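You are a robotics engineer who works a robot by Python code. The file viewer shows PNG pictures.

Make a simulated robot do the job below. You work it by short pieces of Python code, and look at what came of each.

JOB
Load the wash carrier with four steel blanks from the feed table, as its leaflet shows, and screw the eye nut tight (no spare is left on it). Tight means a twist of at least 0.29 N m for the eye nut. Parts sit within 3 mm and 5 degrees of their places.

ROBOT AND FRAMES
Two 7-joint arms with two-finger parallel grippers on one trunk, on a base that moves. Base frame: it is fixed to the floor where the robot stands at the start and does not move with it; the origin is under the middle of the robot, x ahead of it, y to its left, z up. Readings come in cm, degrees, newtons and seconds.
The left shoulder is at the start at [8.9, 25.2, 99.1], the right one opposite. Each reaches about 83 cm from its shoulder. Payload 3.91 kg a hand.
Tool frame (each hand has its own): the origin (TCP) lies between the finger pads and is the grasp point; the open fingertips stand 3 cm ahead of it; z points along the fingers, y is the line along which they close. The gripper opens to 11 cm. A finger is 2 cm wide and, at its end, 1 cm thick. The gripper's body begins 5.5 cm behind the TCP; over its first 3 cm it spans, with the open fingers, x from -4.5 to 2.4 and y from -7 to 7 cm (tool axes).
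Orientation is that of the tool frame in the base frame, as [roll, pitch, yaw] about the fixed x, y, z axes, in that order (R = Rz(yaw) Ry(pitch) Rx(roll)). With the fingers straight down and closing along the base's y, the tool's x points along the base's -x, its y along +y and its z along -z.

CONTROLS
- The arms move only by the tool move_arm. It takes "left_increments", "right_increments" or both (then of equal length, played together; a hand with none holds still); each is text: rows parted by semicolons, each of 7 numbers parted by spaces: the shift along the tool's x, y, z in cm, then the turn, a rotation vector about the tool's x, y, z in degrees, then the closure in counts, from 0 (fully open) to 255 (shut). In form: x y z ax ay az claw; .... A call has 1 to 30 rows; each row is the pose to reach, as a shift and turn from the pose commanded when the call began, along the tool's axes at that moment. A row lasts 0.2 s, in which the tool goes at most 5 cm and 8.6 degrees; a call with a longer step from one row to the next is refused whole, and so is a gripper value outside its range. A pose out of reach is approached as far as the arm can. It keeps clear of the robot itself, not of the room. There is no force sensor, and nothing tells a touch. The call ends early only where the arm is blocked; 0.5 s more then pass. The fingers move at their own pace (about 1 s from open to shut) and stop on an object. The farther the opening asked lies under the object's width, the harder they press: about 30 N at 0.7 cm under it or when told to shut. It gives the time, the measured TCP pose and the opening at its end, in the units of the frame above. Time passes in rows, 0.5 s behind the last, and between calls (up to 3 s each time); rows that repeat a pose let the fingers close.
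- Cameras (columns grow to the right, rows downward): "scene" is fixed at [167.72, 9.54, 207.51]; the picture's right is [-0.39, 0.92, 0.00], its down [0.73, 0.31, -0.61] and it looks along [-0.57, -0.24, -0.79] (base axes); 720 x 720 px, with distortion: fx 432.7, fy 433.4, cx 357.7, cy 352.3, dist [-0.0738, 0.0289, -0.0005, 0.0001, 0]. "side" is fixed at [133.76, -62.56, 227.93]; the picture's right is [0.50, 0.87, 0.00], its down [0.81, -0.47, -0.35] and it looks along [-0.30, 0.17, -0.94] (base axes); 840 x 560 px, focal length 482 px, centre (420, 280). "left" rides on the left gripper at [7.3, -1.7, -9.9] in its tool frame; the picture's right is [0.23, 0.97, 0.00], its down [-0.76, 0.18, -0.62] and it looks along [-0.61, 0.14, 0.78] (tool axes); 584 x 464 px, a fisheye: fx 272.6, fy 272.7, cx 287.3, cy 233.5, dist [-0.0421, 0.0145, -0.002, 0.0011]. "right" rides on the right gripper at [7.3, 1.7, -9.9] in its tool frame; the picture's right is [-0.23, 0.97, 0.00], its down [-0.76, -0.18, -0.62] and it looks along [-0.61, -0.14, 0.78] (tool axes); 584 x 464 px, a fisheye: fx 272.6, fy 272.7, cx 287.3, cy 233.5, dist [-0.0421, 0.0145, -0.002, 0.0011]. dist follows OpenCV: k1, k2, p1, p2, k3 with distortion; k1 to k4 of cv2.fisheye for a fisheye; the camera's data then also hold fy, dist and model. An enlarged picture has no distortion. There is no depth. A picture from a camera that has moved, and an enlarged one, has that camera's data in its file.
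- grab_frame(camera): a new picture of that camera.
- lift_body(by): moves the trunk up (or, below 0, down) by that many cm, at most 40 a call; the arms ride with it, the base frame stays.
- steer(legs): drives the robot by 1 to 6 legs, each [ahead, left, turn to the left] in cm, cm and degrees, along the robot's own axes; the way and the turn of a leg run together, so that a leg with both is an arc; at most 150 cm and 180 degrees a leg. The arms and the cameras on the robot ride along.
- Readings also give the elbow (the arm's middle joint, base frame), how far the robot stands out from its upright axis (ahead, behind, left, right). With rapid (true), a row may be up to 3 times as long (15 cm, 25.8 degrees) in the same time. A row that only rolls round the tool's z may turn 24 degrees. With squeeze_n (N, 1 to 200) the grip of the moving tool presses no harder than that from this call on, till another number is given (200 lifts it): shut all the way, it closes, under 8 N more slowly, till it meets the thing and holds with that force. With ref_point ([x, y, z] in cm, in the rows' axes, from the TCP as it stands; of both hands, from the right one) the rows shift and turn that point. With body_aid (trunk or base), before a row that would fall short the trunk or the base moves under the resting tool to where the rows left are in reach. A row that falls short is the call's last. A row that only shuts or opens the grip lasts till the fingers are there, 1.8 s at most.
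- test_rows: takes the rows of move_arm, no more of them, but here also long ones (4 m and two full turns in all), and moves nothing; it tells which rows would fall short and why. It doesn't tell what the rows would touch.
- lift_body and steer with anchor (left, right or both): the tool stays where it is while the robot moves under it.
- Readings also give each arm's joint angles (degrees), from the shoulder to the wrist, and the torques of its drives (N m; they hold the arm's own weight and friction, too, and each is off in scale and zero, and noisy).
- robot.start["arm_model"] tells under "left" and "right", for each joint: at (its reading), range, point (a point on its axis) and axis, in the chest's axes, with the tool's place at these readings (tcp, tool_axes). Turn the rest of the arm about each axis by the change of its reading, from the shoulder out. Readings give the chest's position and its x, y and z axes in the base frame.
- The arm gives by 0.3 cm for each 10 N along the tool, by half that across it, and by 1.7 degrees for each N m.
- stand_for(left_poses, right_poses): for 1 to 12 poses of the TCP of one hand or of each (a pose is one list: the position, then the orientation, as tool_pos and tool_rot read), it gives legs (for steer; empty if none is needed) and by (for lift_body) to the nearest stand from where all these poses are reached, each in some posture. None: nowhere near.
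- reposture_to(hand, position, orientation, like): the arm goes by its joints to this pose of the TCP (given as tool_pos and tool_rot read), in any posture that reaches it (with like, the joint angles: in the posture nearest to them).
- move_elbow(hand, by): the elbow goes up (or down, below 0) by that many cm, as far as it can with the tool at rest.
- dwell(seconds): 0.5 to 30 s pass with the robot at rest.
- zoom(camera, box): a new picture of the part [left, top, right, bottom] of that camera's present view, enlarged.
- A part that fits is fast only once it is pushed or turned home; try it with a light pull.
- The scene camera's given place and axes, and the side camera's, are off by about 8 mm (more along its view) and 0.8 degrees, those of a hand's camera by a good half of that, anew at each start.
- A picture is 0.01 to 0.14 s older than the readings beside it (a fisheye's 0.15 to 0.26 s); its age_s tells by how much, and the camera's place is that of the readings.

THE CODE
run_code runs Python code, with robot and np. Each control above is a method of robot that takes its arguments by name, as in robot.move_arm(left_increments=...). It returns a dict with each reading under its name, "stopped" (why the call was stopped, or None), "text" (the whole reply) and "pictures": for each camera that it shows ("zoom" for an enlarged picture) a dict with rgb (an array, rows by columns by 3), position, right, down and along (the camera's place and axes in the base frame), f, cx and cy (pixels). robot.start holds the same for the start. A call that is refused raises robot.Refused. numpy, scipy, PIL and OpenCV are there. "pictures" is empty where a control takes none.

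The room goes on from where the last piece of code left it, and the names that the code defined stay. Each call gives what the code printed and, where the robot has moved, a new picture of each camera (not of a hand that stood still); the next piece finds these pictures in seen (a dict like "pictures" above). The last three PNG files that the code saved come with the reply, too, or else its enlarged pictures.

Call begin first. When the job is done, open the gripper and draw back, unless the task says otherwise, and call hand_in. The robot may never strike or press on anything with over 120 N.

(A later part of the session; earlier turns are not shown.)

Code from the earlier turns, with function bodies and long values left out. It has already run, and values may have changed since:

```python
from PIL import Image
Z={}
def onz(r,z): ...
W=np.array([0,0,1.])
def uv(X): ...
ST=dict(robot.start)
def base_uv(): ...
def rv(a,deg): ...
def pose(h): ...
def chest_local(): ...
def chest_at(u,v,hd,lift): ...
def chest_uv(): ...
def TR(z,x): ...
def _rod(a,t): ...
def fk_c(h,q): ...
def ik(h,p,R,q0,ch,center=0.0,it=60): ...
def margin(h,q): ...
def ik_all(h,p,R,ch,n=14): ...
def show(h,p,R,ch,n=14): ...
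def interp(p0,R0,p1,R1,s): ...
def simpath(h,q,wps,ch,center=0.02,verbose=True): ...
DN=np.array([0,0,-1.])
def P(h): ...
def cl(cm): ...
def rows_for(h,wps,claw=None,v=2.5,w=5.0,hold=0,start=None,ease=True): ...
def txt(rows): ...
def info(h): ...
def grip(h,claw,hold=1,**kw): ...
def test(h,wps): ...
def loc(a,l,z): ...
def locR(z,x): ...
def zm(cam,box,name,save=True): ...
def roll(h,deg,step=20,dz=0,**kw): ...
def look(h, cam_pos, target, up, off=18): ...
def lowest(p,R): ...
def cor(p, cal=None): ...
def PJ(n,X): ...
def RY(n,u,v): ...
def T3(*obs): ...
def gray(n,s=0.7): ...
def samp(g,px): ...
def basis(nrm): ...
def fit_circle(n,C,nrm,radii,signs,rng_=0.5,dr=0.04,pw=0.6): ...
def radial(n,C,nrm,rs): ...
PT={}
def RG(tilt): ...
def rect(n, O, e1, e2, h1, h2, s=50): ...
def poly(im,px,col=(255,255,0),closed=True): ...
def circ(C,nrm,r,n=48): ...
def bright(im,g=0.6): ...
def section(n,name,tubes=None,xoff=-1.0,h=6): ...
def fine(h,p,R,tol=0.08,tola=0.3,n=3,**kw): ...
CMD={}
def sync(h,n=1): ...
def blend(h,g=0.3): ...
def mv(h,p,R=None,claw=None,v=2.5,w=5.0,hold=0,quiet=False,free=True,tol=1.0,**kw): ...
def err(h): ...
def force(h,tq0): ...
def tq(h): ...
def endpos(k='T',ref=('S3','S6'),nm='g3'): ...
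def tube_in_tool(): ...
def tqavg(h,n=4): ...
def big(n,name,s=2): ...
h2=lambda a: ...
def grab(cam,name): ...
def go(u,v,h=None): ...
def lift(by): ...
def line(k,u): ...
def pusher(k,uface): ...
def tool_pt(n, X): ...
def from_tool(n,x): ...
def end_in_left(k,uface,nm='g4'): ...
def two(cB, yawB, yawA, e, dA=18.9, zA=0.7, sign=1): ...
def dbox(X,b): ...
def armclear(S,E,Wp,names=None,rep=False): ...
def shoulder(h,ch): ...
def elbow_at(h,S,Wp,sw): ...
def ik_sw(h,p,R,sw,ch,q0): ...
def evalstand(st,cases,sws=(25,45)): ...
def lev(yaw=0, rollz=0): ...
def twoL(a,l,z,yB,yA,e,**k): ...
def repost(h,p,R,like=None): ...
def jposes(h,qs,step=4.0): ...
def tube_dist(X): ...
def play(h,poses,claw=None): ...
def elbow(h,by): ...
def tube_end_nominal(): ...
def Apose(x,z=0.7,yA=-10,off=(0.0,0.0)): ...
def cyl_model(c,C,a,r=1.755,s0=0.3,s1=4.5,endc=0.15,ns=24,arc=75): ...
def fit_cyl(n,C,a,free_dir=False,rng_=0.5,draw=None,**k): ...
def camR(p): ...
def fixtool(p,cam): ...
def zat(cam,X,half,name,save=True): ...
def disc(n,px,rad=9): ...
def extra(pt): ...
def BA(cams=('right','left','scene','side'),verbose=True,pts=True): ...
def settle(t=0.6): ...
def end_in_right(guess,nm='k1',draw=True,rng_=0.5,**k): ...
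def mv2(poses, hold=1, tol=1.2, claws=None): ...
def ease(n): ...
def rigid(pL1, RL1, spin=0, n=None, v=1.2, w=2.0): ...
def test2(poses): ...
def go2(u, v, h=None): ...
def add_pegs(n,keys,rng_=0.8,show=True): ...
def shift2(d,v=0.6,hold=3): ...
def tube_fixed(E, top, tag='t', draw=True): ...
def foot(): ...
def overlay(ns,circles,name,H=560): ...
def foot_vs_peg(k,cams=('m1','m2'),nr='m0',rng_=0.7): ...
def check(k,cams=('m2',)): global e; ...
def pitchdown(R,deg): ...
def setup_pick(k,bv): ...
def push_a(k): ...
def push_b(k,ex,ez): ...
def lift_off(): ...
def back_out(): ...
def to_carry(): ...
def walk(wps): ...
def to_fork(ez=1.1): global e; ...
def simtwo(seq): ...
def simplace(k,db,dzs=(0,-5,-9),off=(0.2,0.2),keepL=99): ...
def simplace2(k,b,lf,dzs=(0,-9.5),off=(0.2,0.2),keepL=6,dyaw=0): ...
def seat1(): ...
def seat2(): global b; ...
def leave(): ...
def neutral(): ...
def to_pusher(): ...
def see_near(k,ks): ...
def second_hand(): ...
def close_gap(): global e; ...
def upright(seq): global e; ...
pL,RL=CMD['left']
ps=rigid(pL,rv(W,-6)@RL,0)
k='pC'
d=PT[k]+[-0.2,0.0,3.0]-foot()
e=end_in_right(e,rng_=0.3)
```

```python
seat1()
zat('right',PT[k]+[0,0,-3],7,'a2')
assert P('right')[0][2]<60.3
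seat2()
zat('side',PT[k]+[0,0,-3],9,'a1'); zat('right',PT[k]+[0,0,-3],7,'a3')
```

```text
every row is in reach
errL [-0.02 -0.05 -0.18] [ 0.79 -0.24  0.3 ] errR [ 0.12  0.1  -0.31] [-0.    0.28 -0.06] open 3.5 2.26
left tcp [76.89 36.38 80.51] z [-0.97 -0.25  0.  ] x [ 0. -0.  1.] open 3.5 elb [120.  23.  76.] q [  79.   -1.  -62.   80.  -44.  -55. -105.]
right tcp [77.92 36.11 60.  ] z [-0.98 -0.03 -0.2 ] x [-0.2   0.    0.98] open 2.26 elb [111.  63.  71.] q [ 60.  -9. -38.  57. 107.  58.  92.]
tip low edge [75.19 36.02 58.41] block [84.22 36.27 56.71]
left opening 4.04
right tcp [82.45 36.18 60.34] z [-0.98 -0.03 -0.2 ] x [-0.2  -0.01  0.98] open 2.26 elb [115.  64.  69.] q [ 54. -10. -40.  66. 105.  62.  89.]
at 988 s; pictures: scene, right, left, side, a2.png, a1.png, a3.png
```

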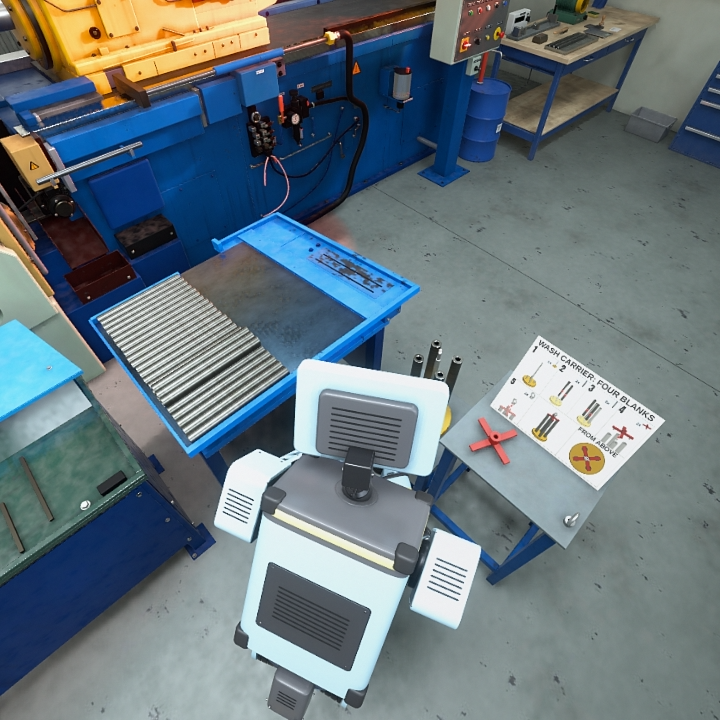

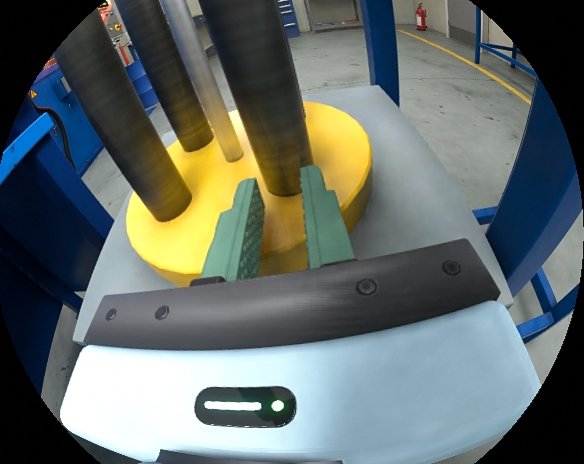

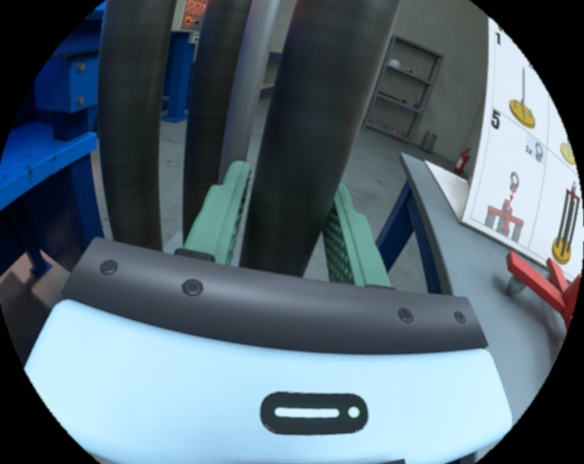

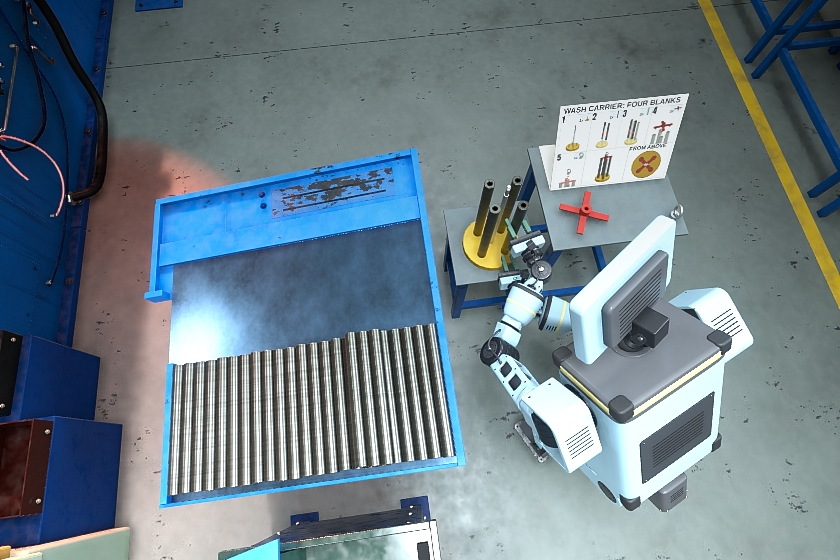

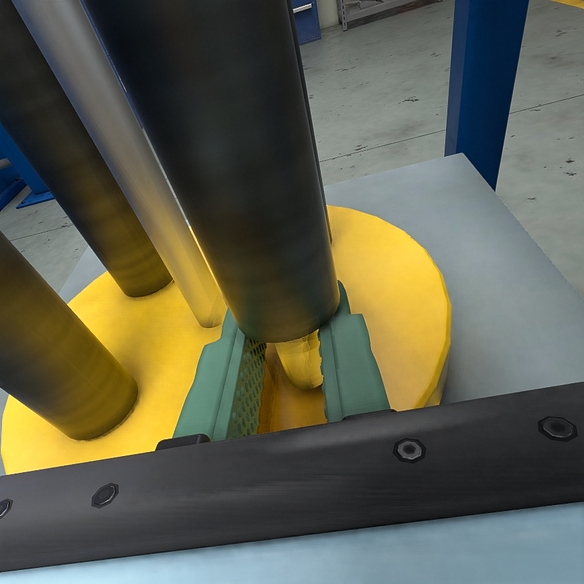

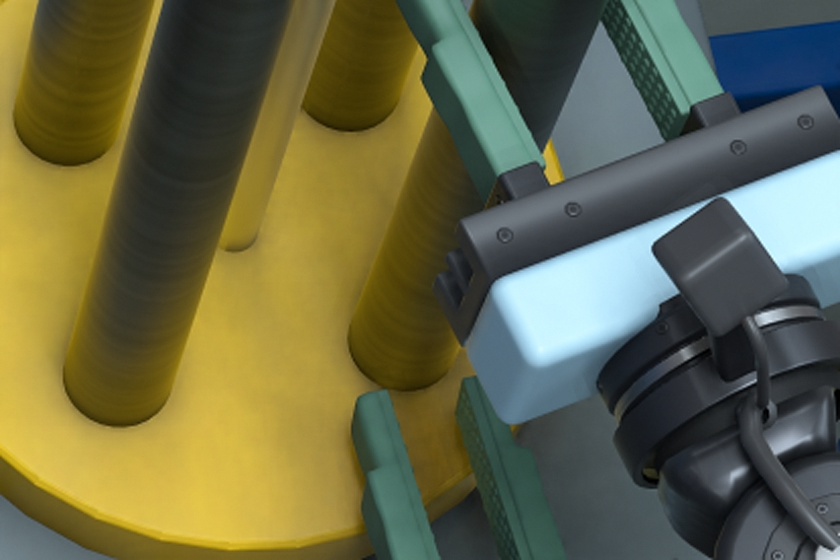

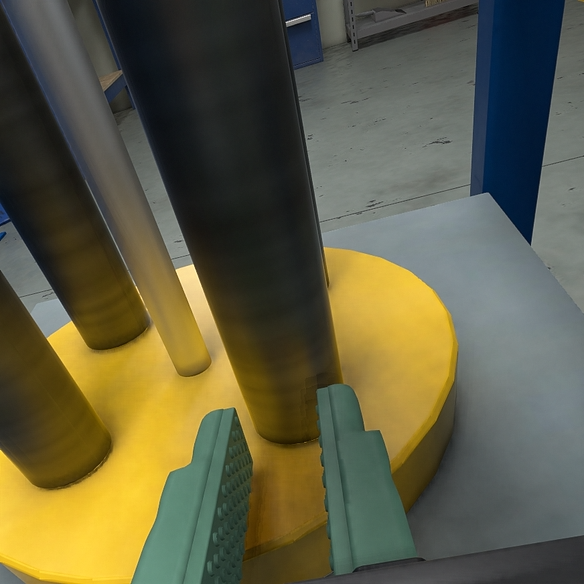

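```python
grip('left',cl(4.6),hold=2); sync('left')
pL,RL=CMD['left']; mv('left',pL+[0,0,4],RL,v=1,hold=1)
leave()
go(165,56,-156.6); go(168,100,-156.6); neutral(); settle()
zat('side',PT['post']+[0,0,-5],11,'c1'); zat('scene',PT['post']+[0,0,-5],11,'c2')
zat('side',np.array([76,59.5,81.]),11,'sp3',save=False); zat('scene',np.array([76,59.5,81.]),11,'sp4',save=False)
zat('side',np.array([80.5,90,81.]),6,'nut3',save=False); zat('scene',np.array([80.5,90,81.]),6,'nut4',save=False)
zat('scene',np.array([60,71,90.]),25,'lf')
```

```text
left opening 4.61
left tcp [76.97 36.22 84.3 ] z [-0.97 -0.25  0.  ] x [ 0. -0.  1.] open 4.61 elb [119.  23.  78.] q [  81.   -1.  -60.   84.  -39.  -58. -111.]
left opening 4.61
left tcp [83.28 38.08 84.29] z [-0.97 -0.25  0.  ] x [ 0. -0.  1.] open 4.61 elb [122.  22.  75.] q [  75.    2.  -62.   99.  -41.  -66. -115.]
right tcp [84.67 36.28 63.37] z [-0.98 -0.03 -0.2 ] x [-0.2  -0.01  0.98] open 2.26 elb [116.  65.  69.] q [ 51.  -9. -41.  76. 107.  65.  81.]
base uv [ 165.7   55.7 -156.6] [63.8, 32.1, 32.0, 31.5]
base uv [ 168.    99.7 -156.4] [63.8, 32.1, 31.9, 31.5]
right tcp [108.06  99.76  77.85] z [-0.88 -0.47 -0.  ] x [-0.  0.  1.] open 2.26 elb [139. 136.  72.] q [ 38.  37. -27. 125. 144.  39.  66.]
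left tcp [121.3   64.    90.09] z [-0.89 -0.46 -0.  ] x [ 0.46 -0.89 -0.  ] open 4.61 elb [159.  68.  68.] q [ 51.   3. -27. 129. -33. -62. -62.]
at 1008 s; pictures: scene, right, left, side, c1.png, c2.png, lf.png
```

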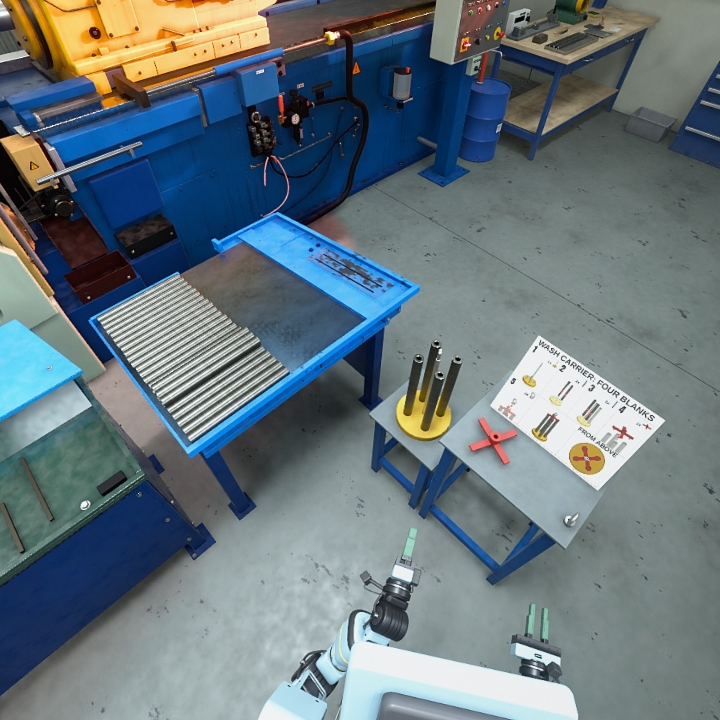

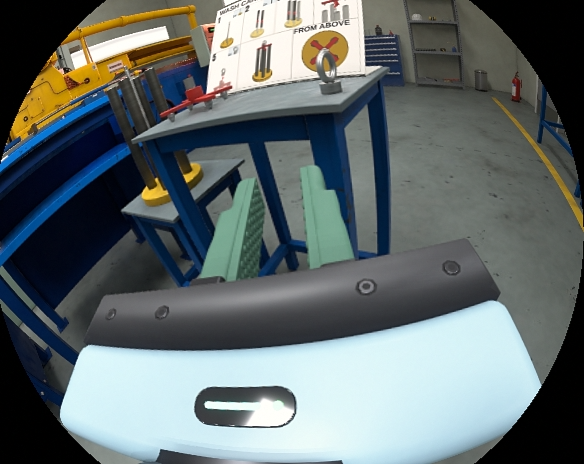

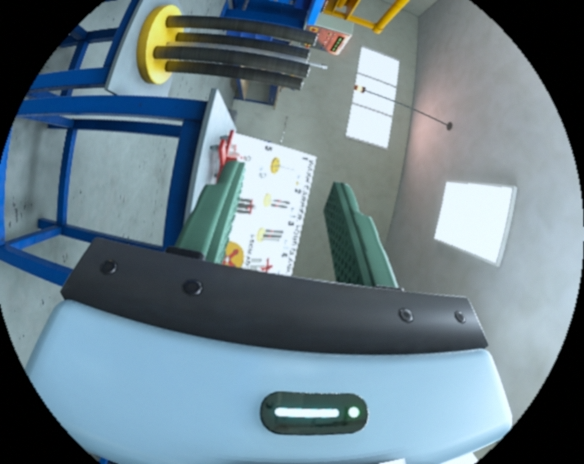

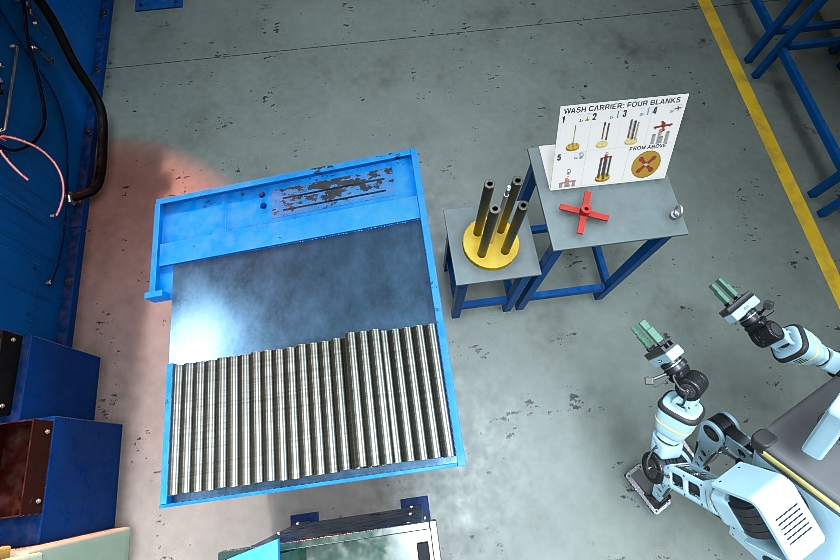

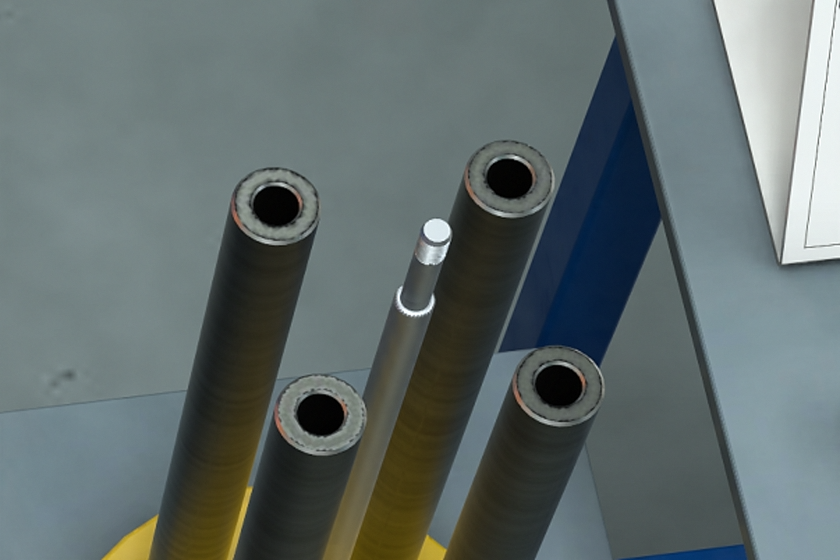

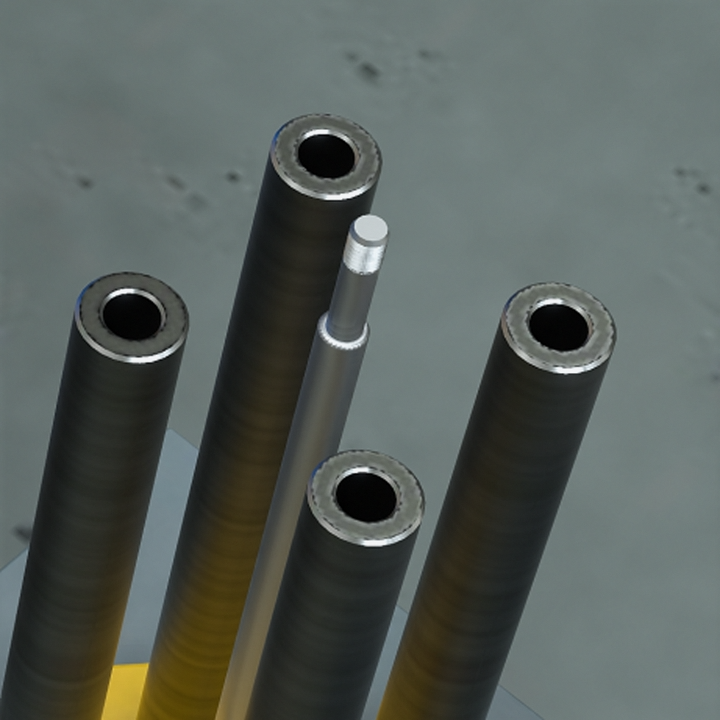

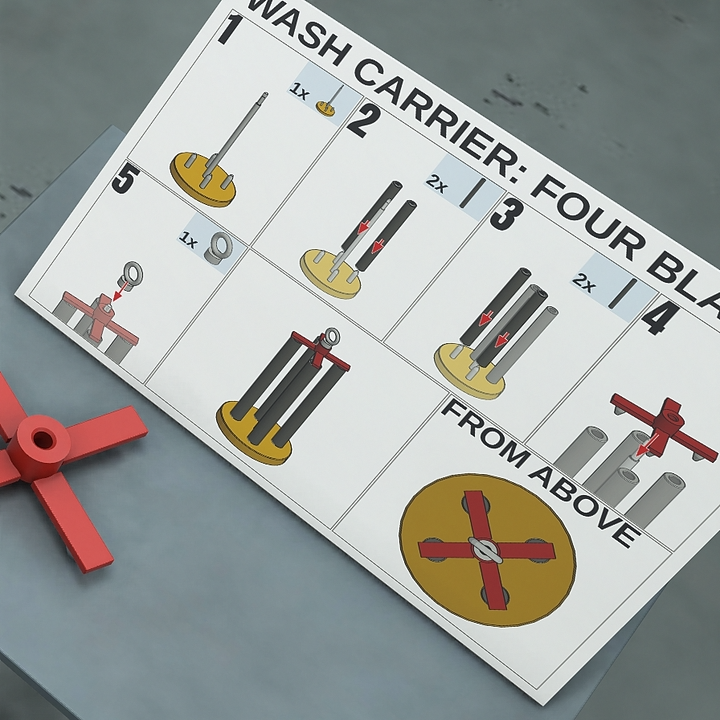

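```python
zat('right',np.array([80.5,90,80.]),5,'nut5'); zat('right',np.array([76,59.5,80.]),11,'sp5',save=False)
Image.fromarray(np.concatenate([Z['sp3']['rgb'][:560,140:700],Z['sp4']['rgb'][80:640],Z['sp5']['rgb'][12:572]],1)).save('a1.png')
Image.fromarray(np.concatenate([Z['nut3']['rgb'][:560,140:700],Z['nut4']['rgb'][80:640]],1)).save('a2.png')
```

```text
at 1008 s; pictures: nut5.png, a1.png, a2.png
```

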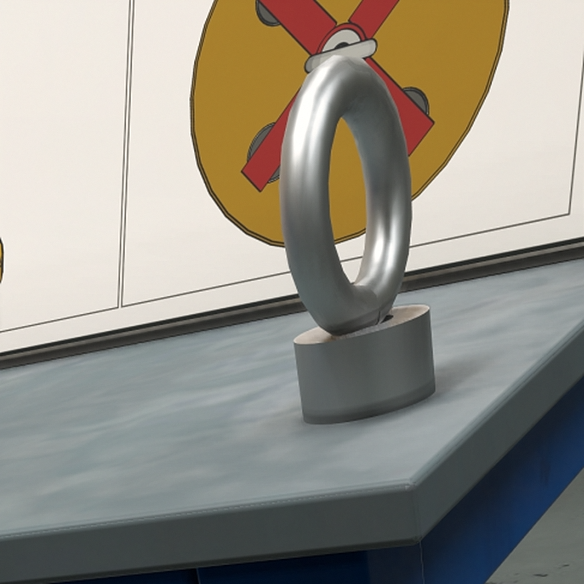

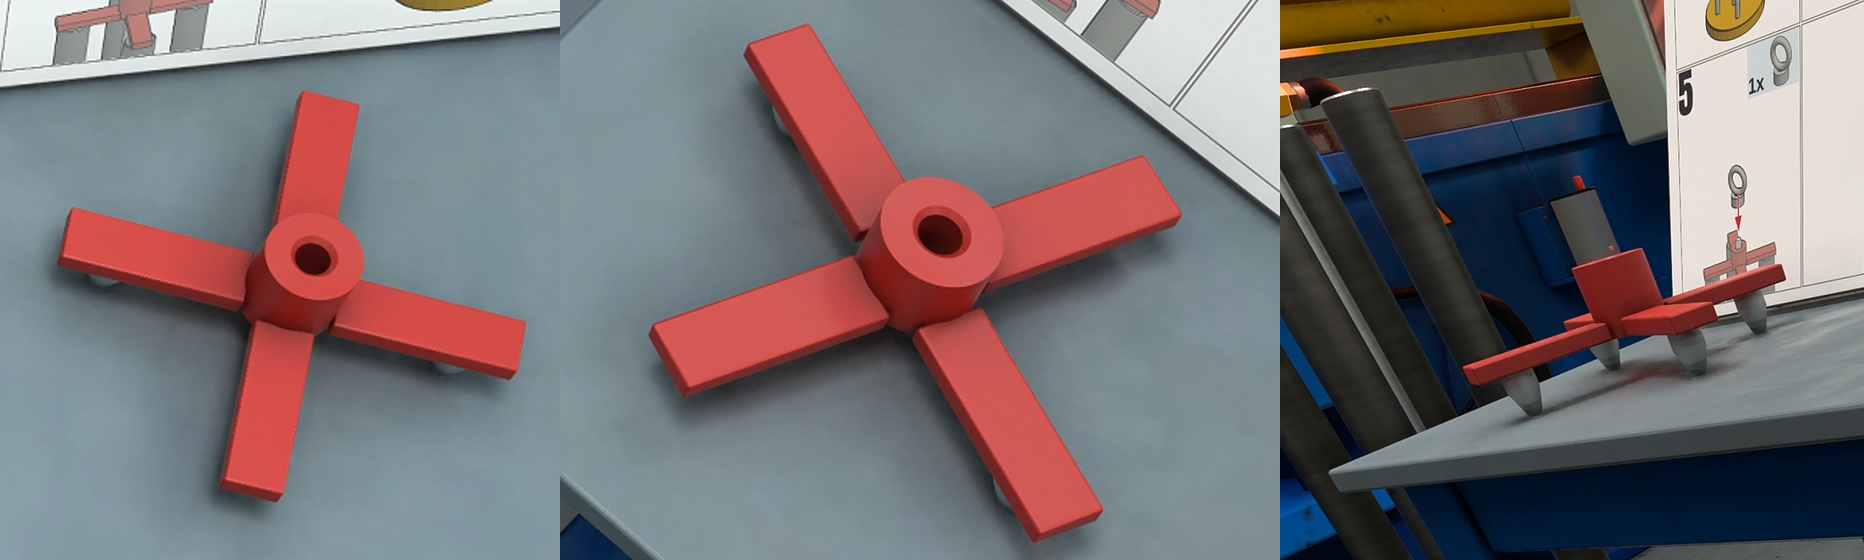

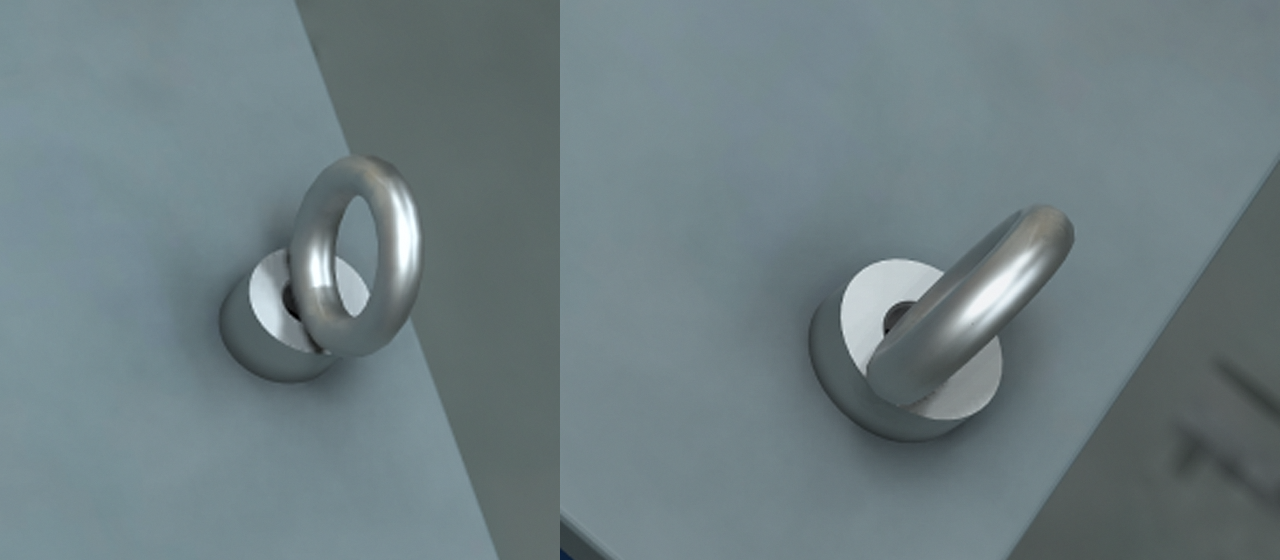

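```python
s3=lambda x,y:('sp3',(x+140,y)); s4=lambda x,y:('sp4',(x-560,y+80)); s5=lambda x,y:('sp5',(x-1280,y+12))
print('hub',T3(s3(314,256),s4(941,232),s5(1608,258),('sp2',(276,276)),('sp1',(286,383))))
print('hub fixed',T3(s3(314,256),s4(941,232)))
H=T3(s3(314,256),s4(941,232),s5(1608,258),('sp2',(276,276)),('sp1',(286,383)))[0]
cs=[((72,208),(808,24)),((62,260),(749,41)),((302,91),(1144,155)),((359,104),(1181,210)),((526,321),(1103,508)),((517,372),(1037,531)),((222,482),(653,325)),((279,495),(689,386))]
XS=np.array([T3(s3(*a),s4(*b_))[0] for a,b_ in cs]); print(XS)
tips=(XS[0::2]+XS[1::2])/2; c=tips.mean(0); print(c,[ (round(np.degrees(np.arctan2(*(t-c)[1::-1])),1),round(np.linalg.norm(t-c),2)) for t in tips])
print('pins',onz(RY('sp5',1534-1280,415+12),76),onz(RY('sp5',1699-1280,374+12),76))
print('table corner',T3(s5(1329,470),('sp1',(556,494))))
print('pin +u',T3(s5(1699,374),('sp1',(417,474))),'pin -v',T3(s5(1534,415),('sp1',(360,509)),('sp2',(112,297))),'pin +v',T3(s5(1760,333),('sp2',(345,430))))
for nm,a,b_ in [('tA',(276,204),(326,156)),('tB',(509,177),(559,326)),('tC',(559,385),(366,497)),('tD',(321,414),(131,316)),('post',(436,232),(370,229))]:
    print(nm,T3(('c1',a),('c2',b_)))
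print('nut',T3(('nut3',(309+140,300)),('nut4',(921-560,339+80)),('nut5',(362,326))))
```

```text
hub (array([75.43, 60.7 , 82.98]), [0.08, 0.19, 0.15, 0.22, 0.06])
hub fixed (array([75.54, 60.52, 83.17]), [0.01, 0.01])
[[71.13 53.27 80.69]
 [73.16 52.38 80.83]
 [67.37 63.01 80.65]
 [68.35 64.85 80.95]
 [78.05 68.62 80.86]
 [80.06 67.7  80.92]
 [82.76 56.09 80.55]
 [83.55 58.01 80.55]]
[75.55 60.49 80.75] [(np.float64(-114.0), np.float64(8.39)), (np.float64(155.9), np.float64(8.43)), (np.float64(65.5), np.float64(8.43)), (np.float64(-24.3), np.float64(8.35))]
pins [72.73 45.96 76.  ] [68.52 56.69 76.  ]
table corner (array([87.03, 47.88, 77.83]), [0.08, 0.08])
pin +u (array([77.93, 60.62, 77.55]), [4.07, 4.07]) pin -v (array([75.4 , 54.4 , 77.74]), [2.86, 2.31, 1.2]) pin +v (array([75.6 , 68.45, 77.65]), [0.96, 0.96])
tA (array([67.69, 27.16, 93.59]), [0.0, 0.0])
tB (array([67.7 , 36.29, 93.62]), [0.02, 0.02])
tC (array([76.89, 36.3 , 93.67]), [0.04, 0.04])
tD (array([76.93, 27.15, 93.7 ]), [0.04, 0.04])
post (array([72.3 , 31.71, 98.15]), [0.06, 0.06])
nut (array([79.92, 92.1 , 79.22]), [0.06, 0.11, 0.08])
at 1008 s; pictures: none, as the robot has not moved
```

```python
PT['hub']=np.array([75.5,60.55,83.05]); PT['nut']=np.array([79.92,92.1,79.22])
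def DNx(az): return TR(DN,[np.cos(np.radians(az)),np.sin(np.radians(az)),0])
for b_ in[(128,54,-150),(130,60,-150)]:
    ch=chest_at(*b_,24); print(b_)
    for nm,p_,azs in[('hub',PT['hub']+[0,0,1],(-69.3,20.7,110.7)),('post',PT['post']+[0,0,4],(-90,0,90))]:
        for az in azs:
            q,er,pts=ik('right',p_,DNx(az),np.array([96,35,-96,70,-89,81,0.]),ch,center=0.05,it=60)
            print('  ',nm,az,np.round(q),'m',round(margin('right',q)),'e',round(er,1),'elb',np.round(pts[3]))
```

```text
(128, 54, -150)
   hub -69.3 [  80.   57.  -96.  101. -108.   68.  -32.] m 43 e 0.0 elb [ 84.  88. 115.]
   hub 20.7 [  83.   56. -100.  101. -107.   67. -121.] m 43 e 0.0 elb [ 83.  87. 116.]
   hub 110.7 [  77.   57.  -91.  101. -110.   70.  148.] m 24 e 0.0 elb [ 84.  88. 114.]
   post -90 [103.  11. -96.  56. -87.  85. -14.] m 30 e 0.0 elb [ 83.  61. 124.]
   post 0 [ 103.   11.  -96.   56.  -87.   85. -104.] m 30 e 0.0 elb [ 83.  61. 123.]
   post 90 [104.  10. -97.  56. -85.  85. 166.] m 6 e 0.0 elb [ 83.  61. 124.]
(130, 60, -150)
   hub -69.3 [  83.   46.  -97.   91. -105.   69.  -32.] m 46 e 0.0 elb [ 84.  88. 115.]
   hub 20.7 [  85.   46. -100.   91. -104.   68. -121.] m 47 e 0.0 elb [ 84.  88. 115.]
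   hub 110.7 [  80.   47.  -93.   91. -107.   71.  148.] m 24 e 0.0 elb [ 84.  88. 114.]
   post -90 [101. -15. -92.   7. -88.  87. -38.] m 5 e 0.7 elb [ 94.  55. 122.]
   post 0 [ 101.   -8.  -92.   22.  -89.   87. -120.] m 15 e 0.8 elb [ 91.  58. 122.]
   post 90 [101.  -7. -93.  25. -88.  87. 152.] m 16 e 1.1 elb [ 90.  58. 123.]
at 1008 s; pictures: none, as the robot has not moved
```

```python
go(168,100,-150)
lift(124.8-ST['chest position'][2])
mv('left',loc(48,26,114),lev(0,45),v=3,w=6,hold=1)
grip('right',cl(6),hold=2)
ok=False
for p_ in[loc(50,-30,106),loc(55,-30,104),loc(46,-32,108)]:
    try: repost('right',p_,DNx(20.7),like=[95,48,-97,90,-95,80,-115]); ok=True; break
    except Exception as ex: print('refused',ex)
print(ST['stands out'])
```

```text
base uv [ 168.1  100.  -149.8] [60.1, 32.1, 32.5, 52.0]
chest z 124.63 [-49.5, 1.9]
left tcp [139.82  53.47 114.3 ] z [-0.86 -0.5  -0.  ] x [ 0.36 -0.61  0.71] open 4.61 elb [182.  53. 101.] q [ 26.  44. -25. 138. -17. -60. -79.]
right opening 5.95
(array([-0.04,  0.05, -0.03]), array([-0.02, -0.22,  0.2 ]))
right tcp [109.79 100.87 105.97] z [ 0. -0. -1.] x [0.93 0.36 0.  ] open 5.95 elb [121. 130. 125.] q [ 103.   50.  -90.   94.  -89.   91. -127.]
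[55.2, 28.0, 55.1, 55.6]
at 1022 s; pictures: scene, right, left, side
```

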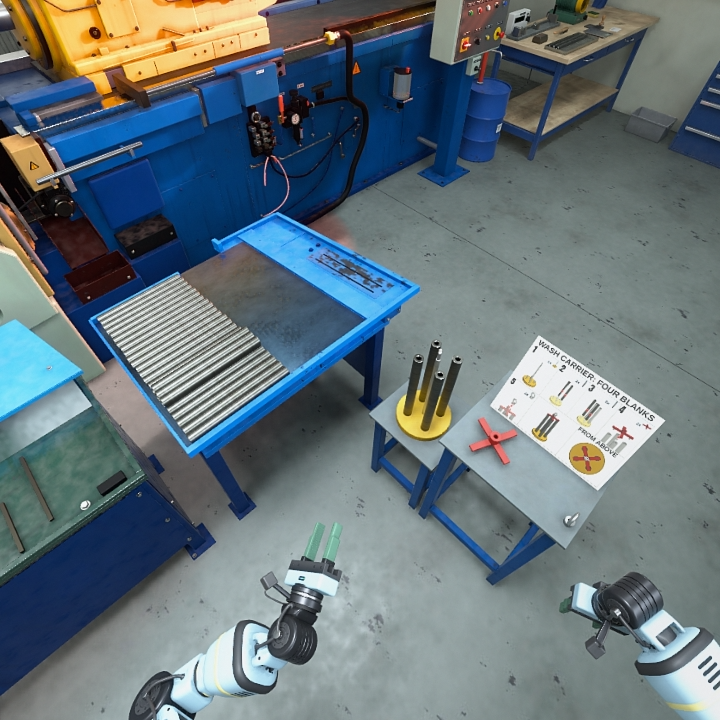

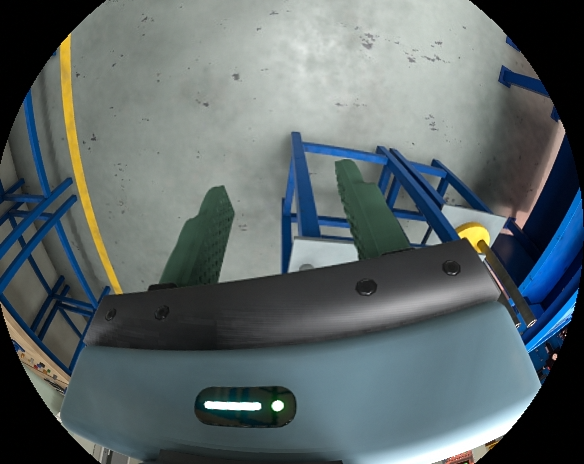

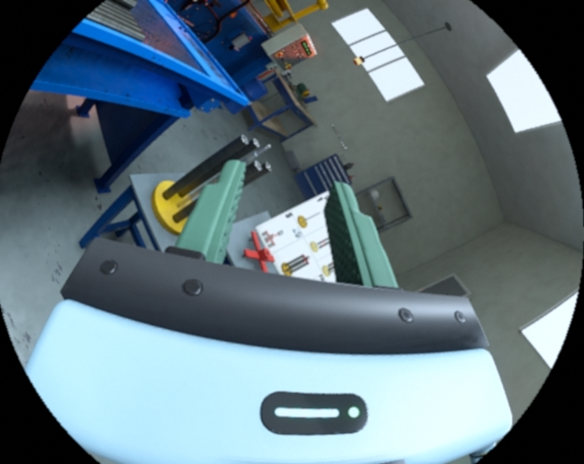

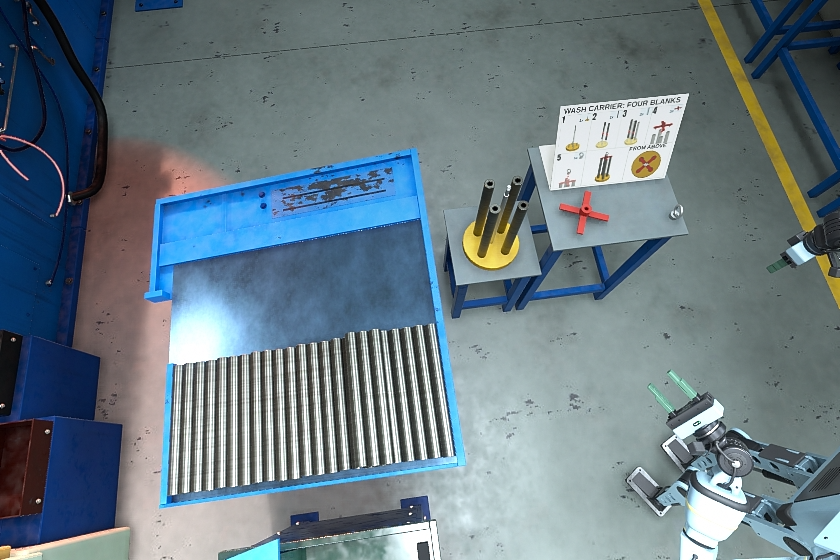

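```python
mv('left',loc(46,12,98),lev(0,45),v=3,w=6,hold=1)
u,v_,hd=base_uv(); E=rv(W,-hd)@(uv(ST['left_elbow'])-[u,v_,0]); print('left elbow in robot frame',E,ST['stands out'])
if E[1]>30:
    elbow('left',-4); sync('left'); E=rv(W,-hd)@(uv(ST['left_elbow'])-[u,v_,0]); print(E,ST['stands out'])
```

```text
left tcp [134.34  66.63  98.28] z [-0.86 -0.51 -0.  ] x [ 0.36 -0.61  0.71] open 4.61 elb [180.  67.  92.] q [ 15.  19. -43. 118. -59. -51. -66.]
left elbow in robot frame [ 6.48 33.99 92.48] [55.1, 28.0, 41.5, 55.6]
left tcp [134.3   66.52  98.29] z [-0.86 -0.51  0.  ] x [ 0.36 -0.61  0.71] open 4.61 elb [180.  70.  92.] q [ 11.  15. -38. 118. -60. -46. -70.]
[ 4.89 32.02 91.55] [55.2, 28.0, 39.1, 55.6]
at 1025 s; pictures: scene, left, side
```

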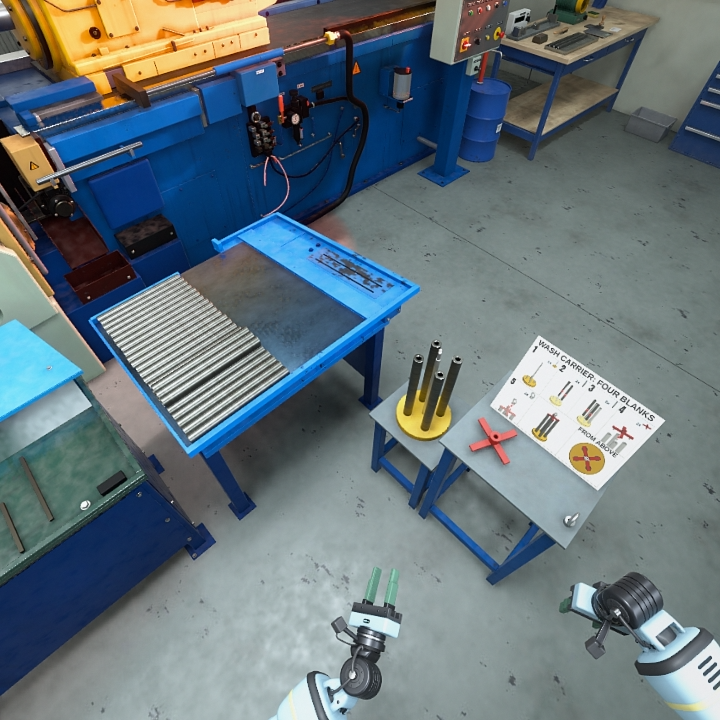

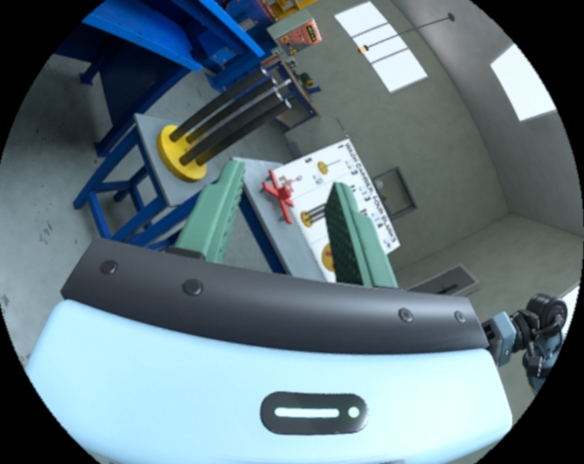

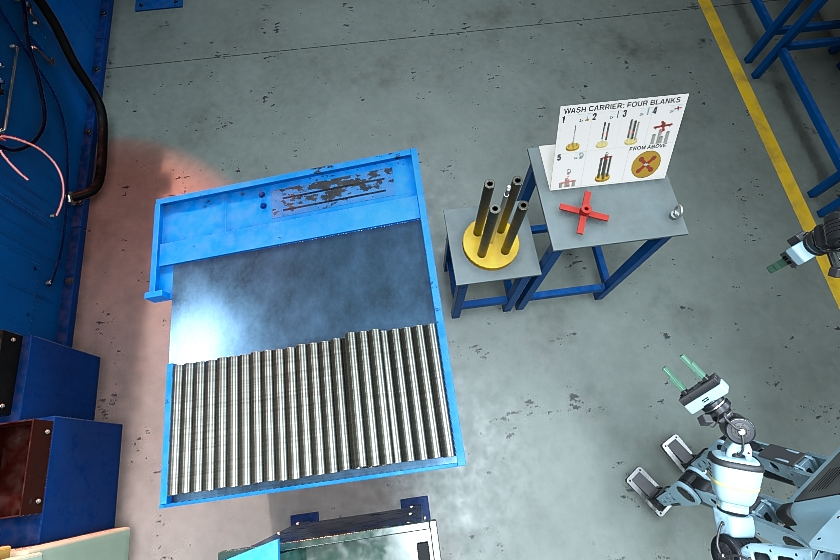

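```python
mv('right',loc(41,-33,104),DNx(20.7),v=3,hold=1)
go(145,60,-150); go(128,54,-150); settle()
mv('right',PT['hub']+[0,0,7],DNx(20.7),v=2,hold=3)
zat('right',PT['hub']+[0,0,-1],7,'h1')
px,C,s=fit_circle('h1',PT['hub'],W,[0.68,0.92,1.8],[0,0,0],0.6); print(C,s)
im=Z['h1']['rgb'].copy()
for r_ in(0.68,0.92,1.8): poly(im,PJ('h1',circ(C,W,r_)))
Image.fromarray(im).save('h1.png')
```

```text
right tcp [116.08 107.78 104.04] z [-0.  0. -1.] x [ 0.94  0.35 -0.  ] open 5.95 elb [125. 138. 124.] q [ 100.   65.  -90.  115.  -92.   89. -121.]
base uv [ 144.4   60.5 -150.2] [48.6, 28.0, 39.1, 61.0]
base uv [ 128.3   53.7 -150.2] [48.6, 28.0, 39.1, 60.9]
right tcp [75.3  60.33 89.99] z [-0.  0. -1.] x [ 0.94  0.35 -0.  ] open 5.95 elb [ 84.  88. 119.] q [  86.   59.  -97.  105. -103.   73. -122.]
[75.41 60.7  83.05] 18.14748380871474
at 1034 s; pictures: scene, right, left, side, h1.png
```

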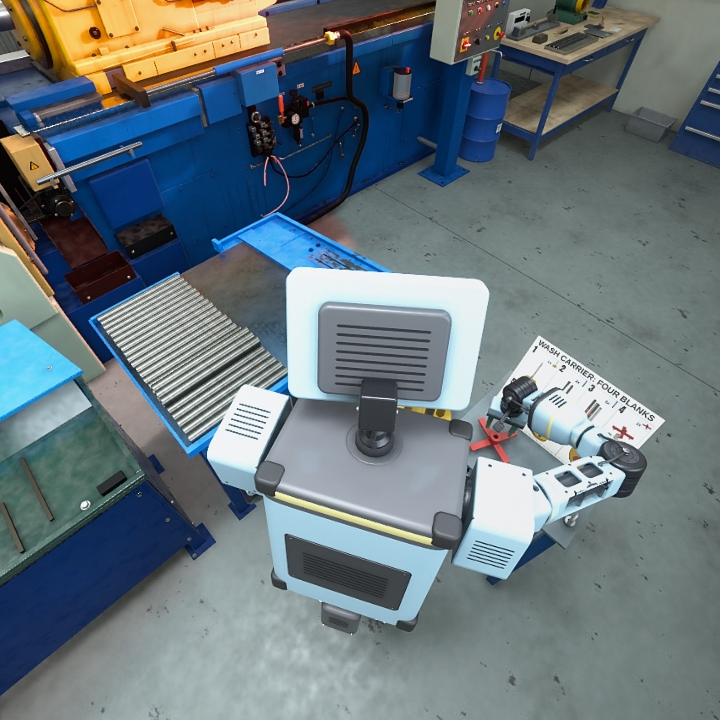

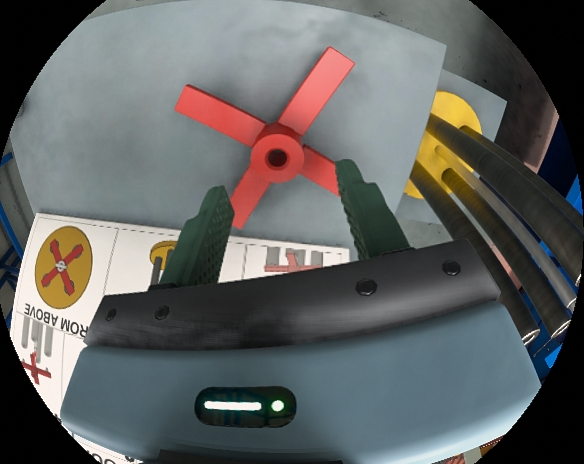

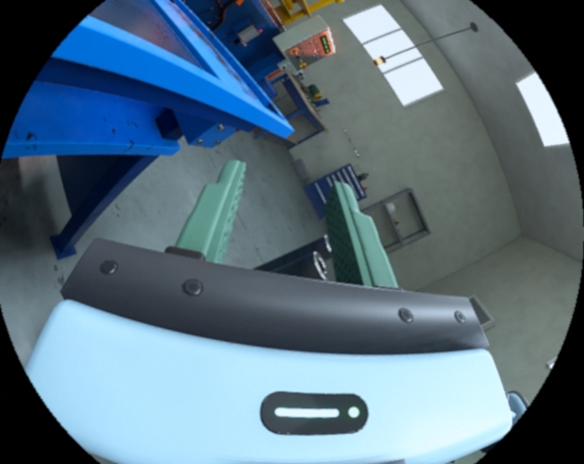

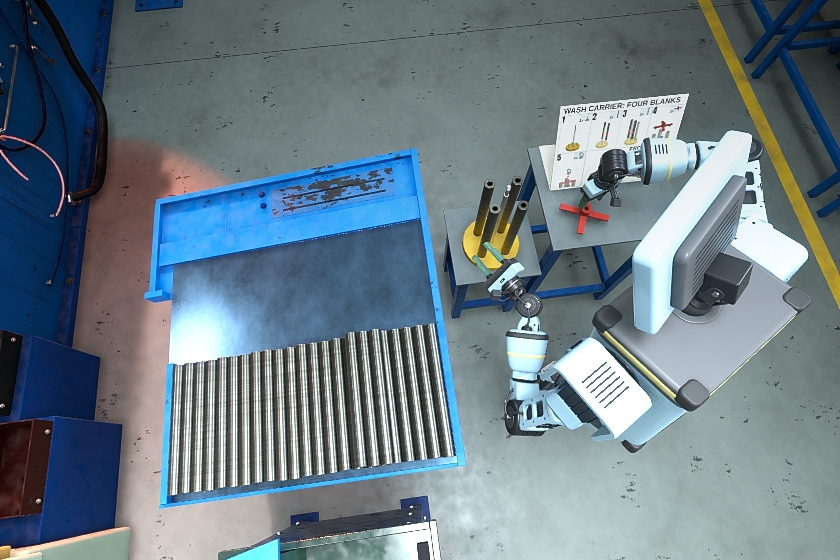

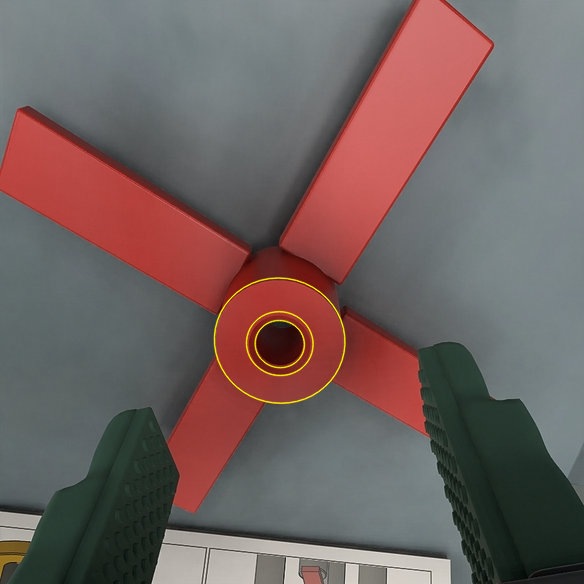

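```python
print(tool_pt('h1',C))
p,R=CMD['right']; t=tool_pt('h1',C); d=R@np.array([t[0],t[1],0])
mv('right',np.r_[(p+d)[:2],84.1],R,v=1,hold=3)
def hub_in_tool(nm='h1',zt=None,half=5):
    p,R=P('right'); g=p+R@np.array([0,0,zt]); zat('right',g+R@[0,0,1],half,nm,save=False)
    best=None
    for dz in np.arange(-0.4,0.41,0.1):
        px,C,s=fit_circle(nm,from_tool(nm,[0,0,zt+dz]),W,[0.68,0.92,1.8],[0,0,0],0.4,dr=0.03)
        if best is None or s>best[0]: best=(s,C)
    C=best[1]; im=Z[nm]['rgb'].copy()
    for r_ in(0.68,0.92,1.8): poly(im,PJ(nm,circ(C,W,r_)))
    Image.fromarray(im).save(nm+'.png'); print('hub top in tool',tool_pt(nm,C),'uv',C,'score',round(best[0],1)); return tool_pt(nm,C)
t=hub_in_tool(zt=1.05)
```

```text
[ 0.15 -0.36  6.91]
right tcp [75.49 60.79 84.18] z [-0.  0. -1.] x [ 0.94  0.35 -0.  ] open 5.95 elb [ 84.  87. 116.] q [  80.   56.  -99.   99. -107.   66. -123.]
hub top in tool [-0.31 -0.08  1.45] uv [75.17 60.65 82.6 ] score 15.2
at 1036 s; pictures: scene, right, side, h1.png
```

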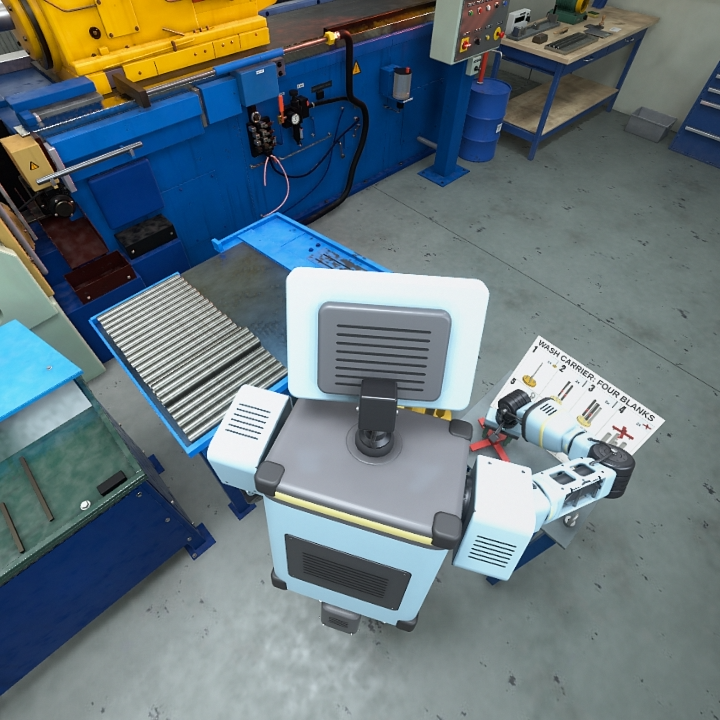

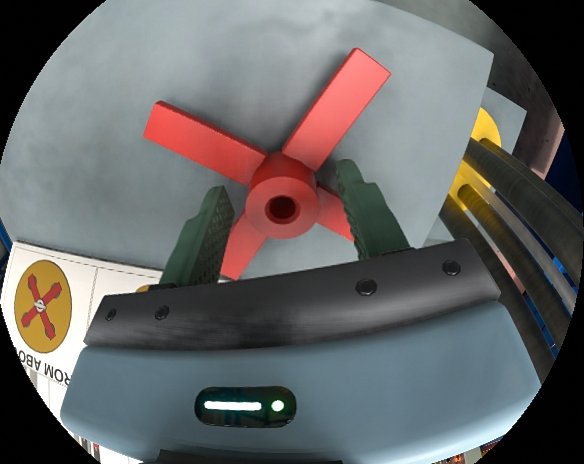

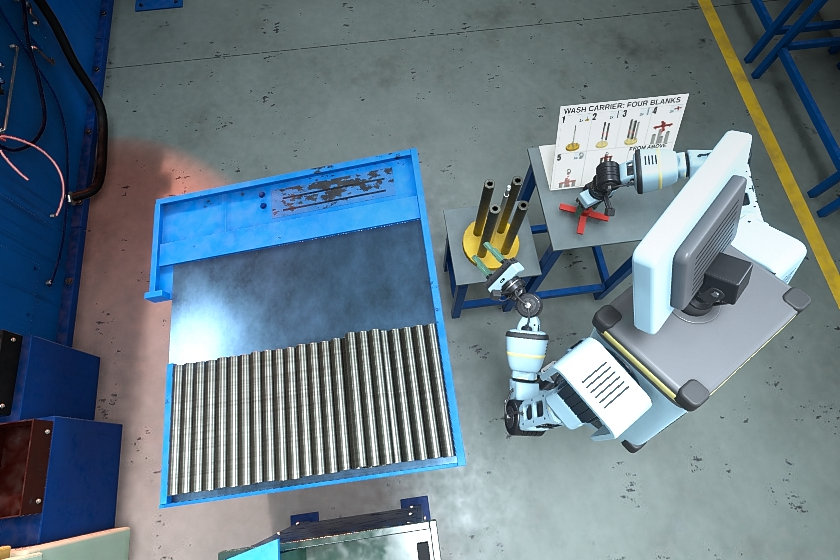

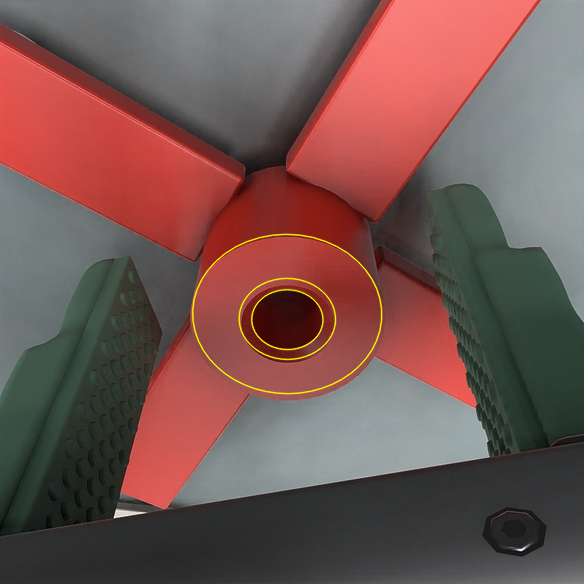

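```python
p,R=CMD['right']; mv('right',p+R@[-0.1,-0.05,0.05],R,v=0.3,hold=1,free=False)
grip('right',cl(4.2),hold=2); grip('right',255,hold=3)
zat('right',P('right')[0]+[0,0,-2],7,'h2')
p,R=CMD['right']; mv('right',p+[0,0,1.5],R,v=0.4,hold=4,free=False)
zat('right',P('right')[0]+[0,0,-2],7,'h3'); zat('side',P('right')[0]+[0,0,-3],11,'h4')
```

```text
right tcp [75.25 60.74 84.17] z [-0.  0. -1.] x [ 0.94  0.35 -0.  ] open 5.95 elb [ 84.  87. 116.] q [  80.   56.  -99.   99. -107.   66. -123.]
right opening 4.15
right opening 3.46
right tcp [75.37 60.77 85.75] z [-0.  0. -1.] x [ 0.94  0.35 -0.  ] open 3.46 elb [ 84.  88. 117.] q [  82.   57.  -98.  101. -106.   68. -123.]
at 1041 s; pictures: scene, right, side, h2.png, h3.png, h4.png
```

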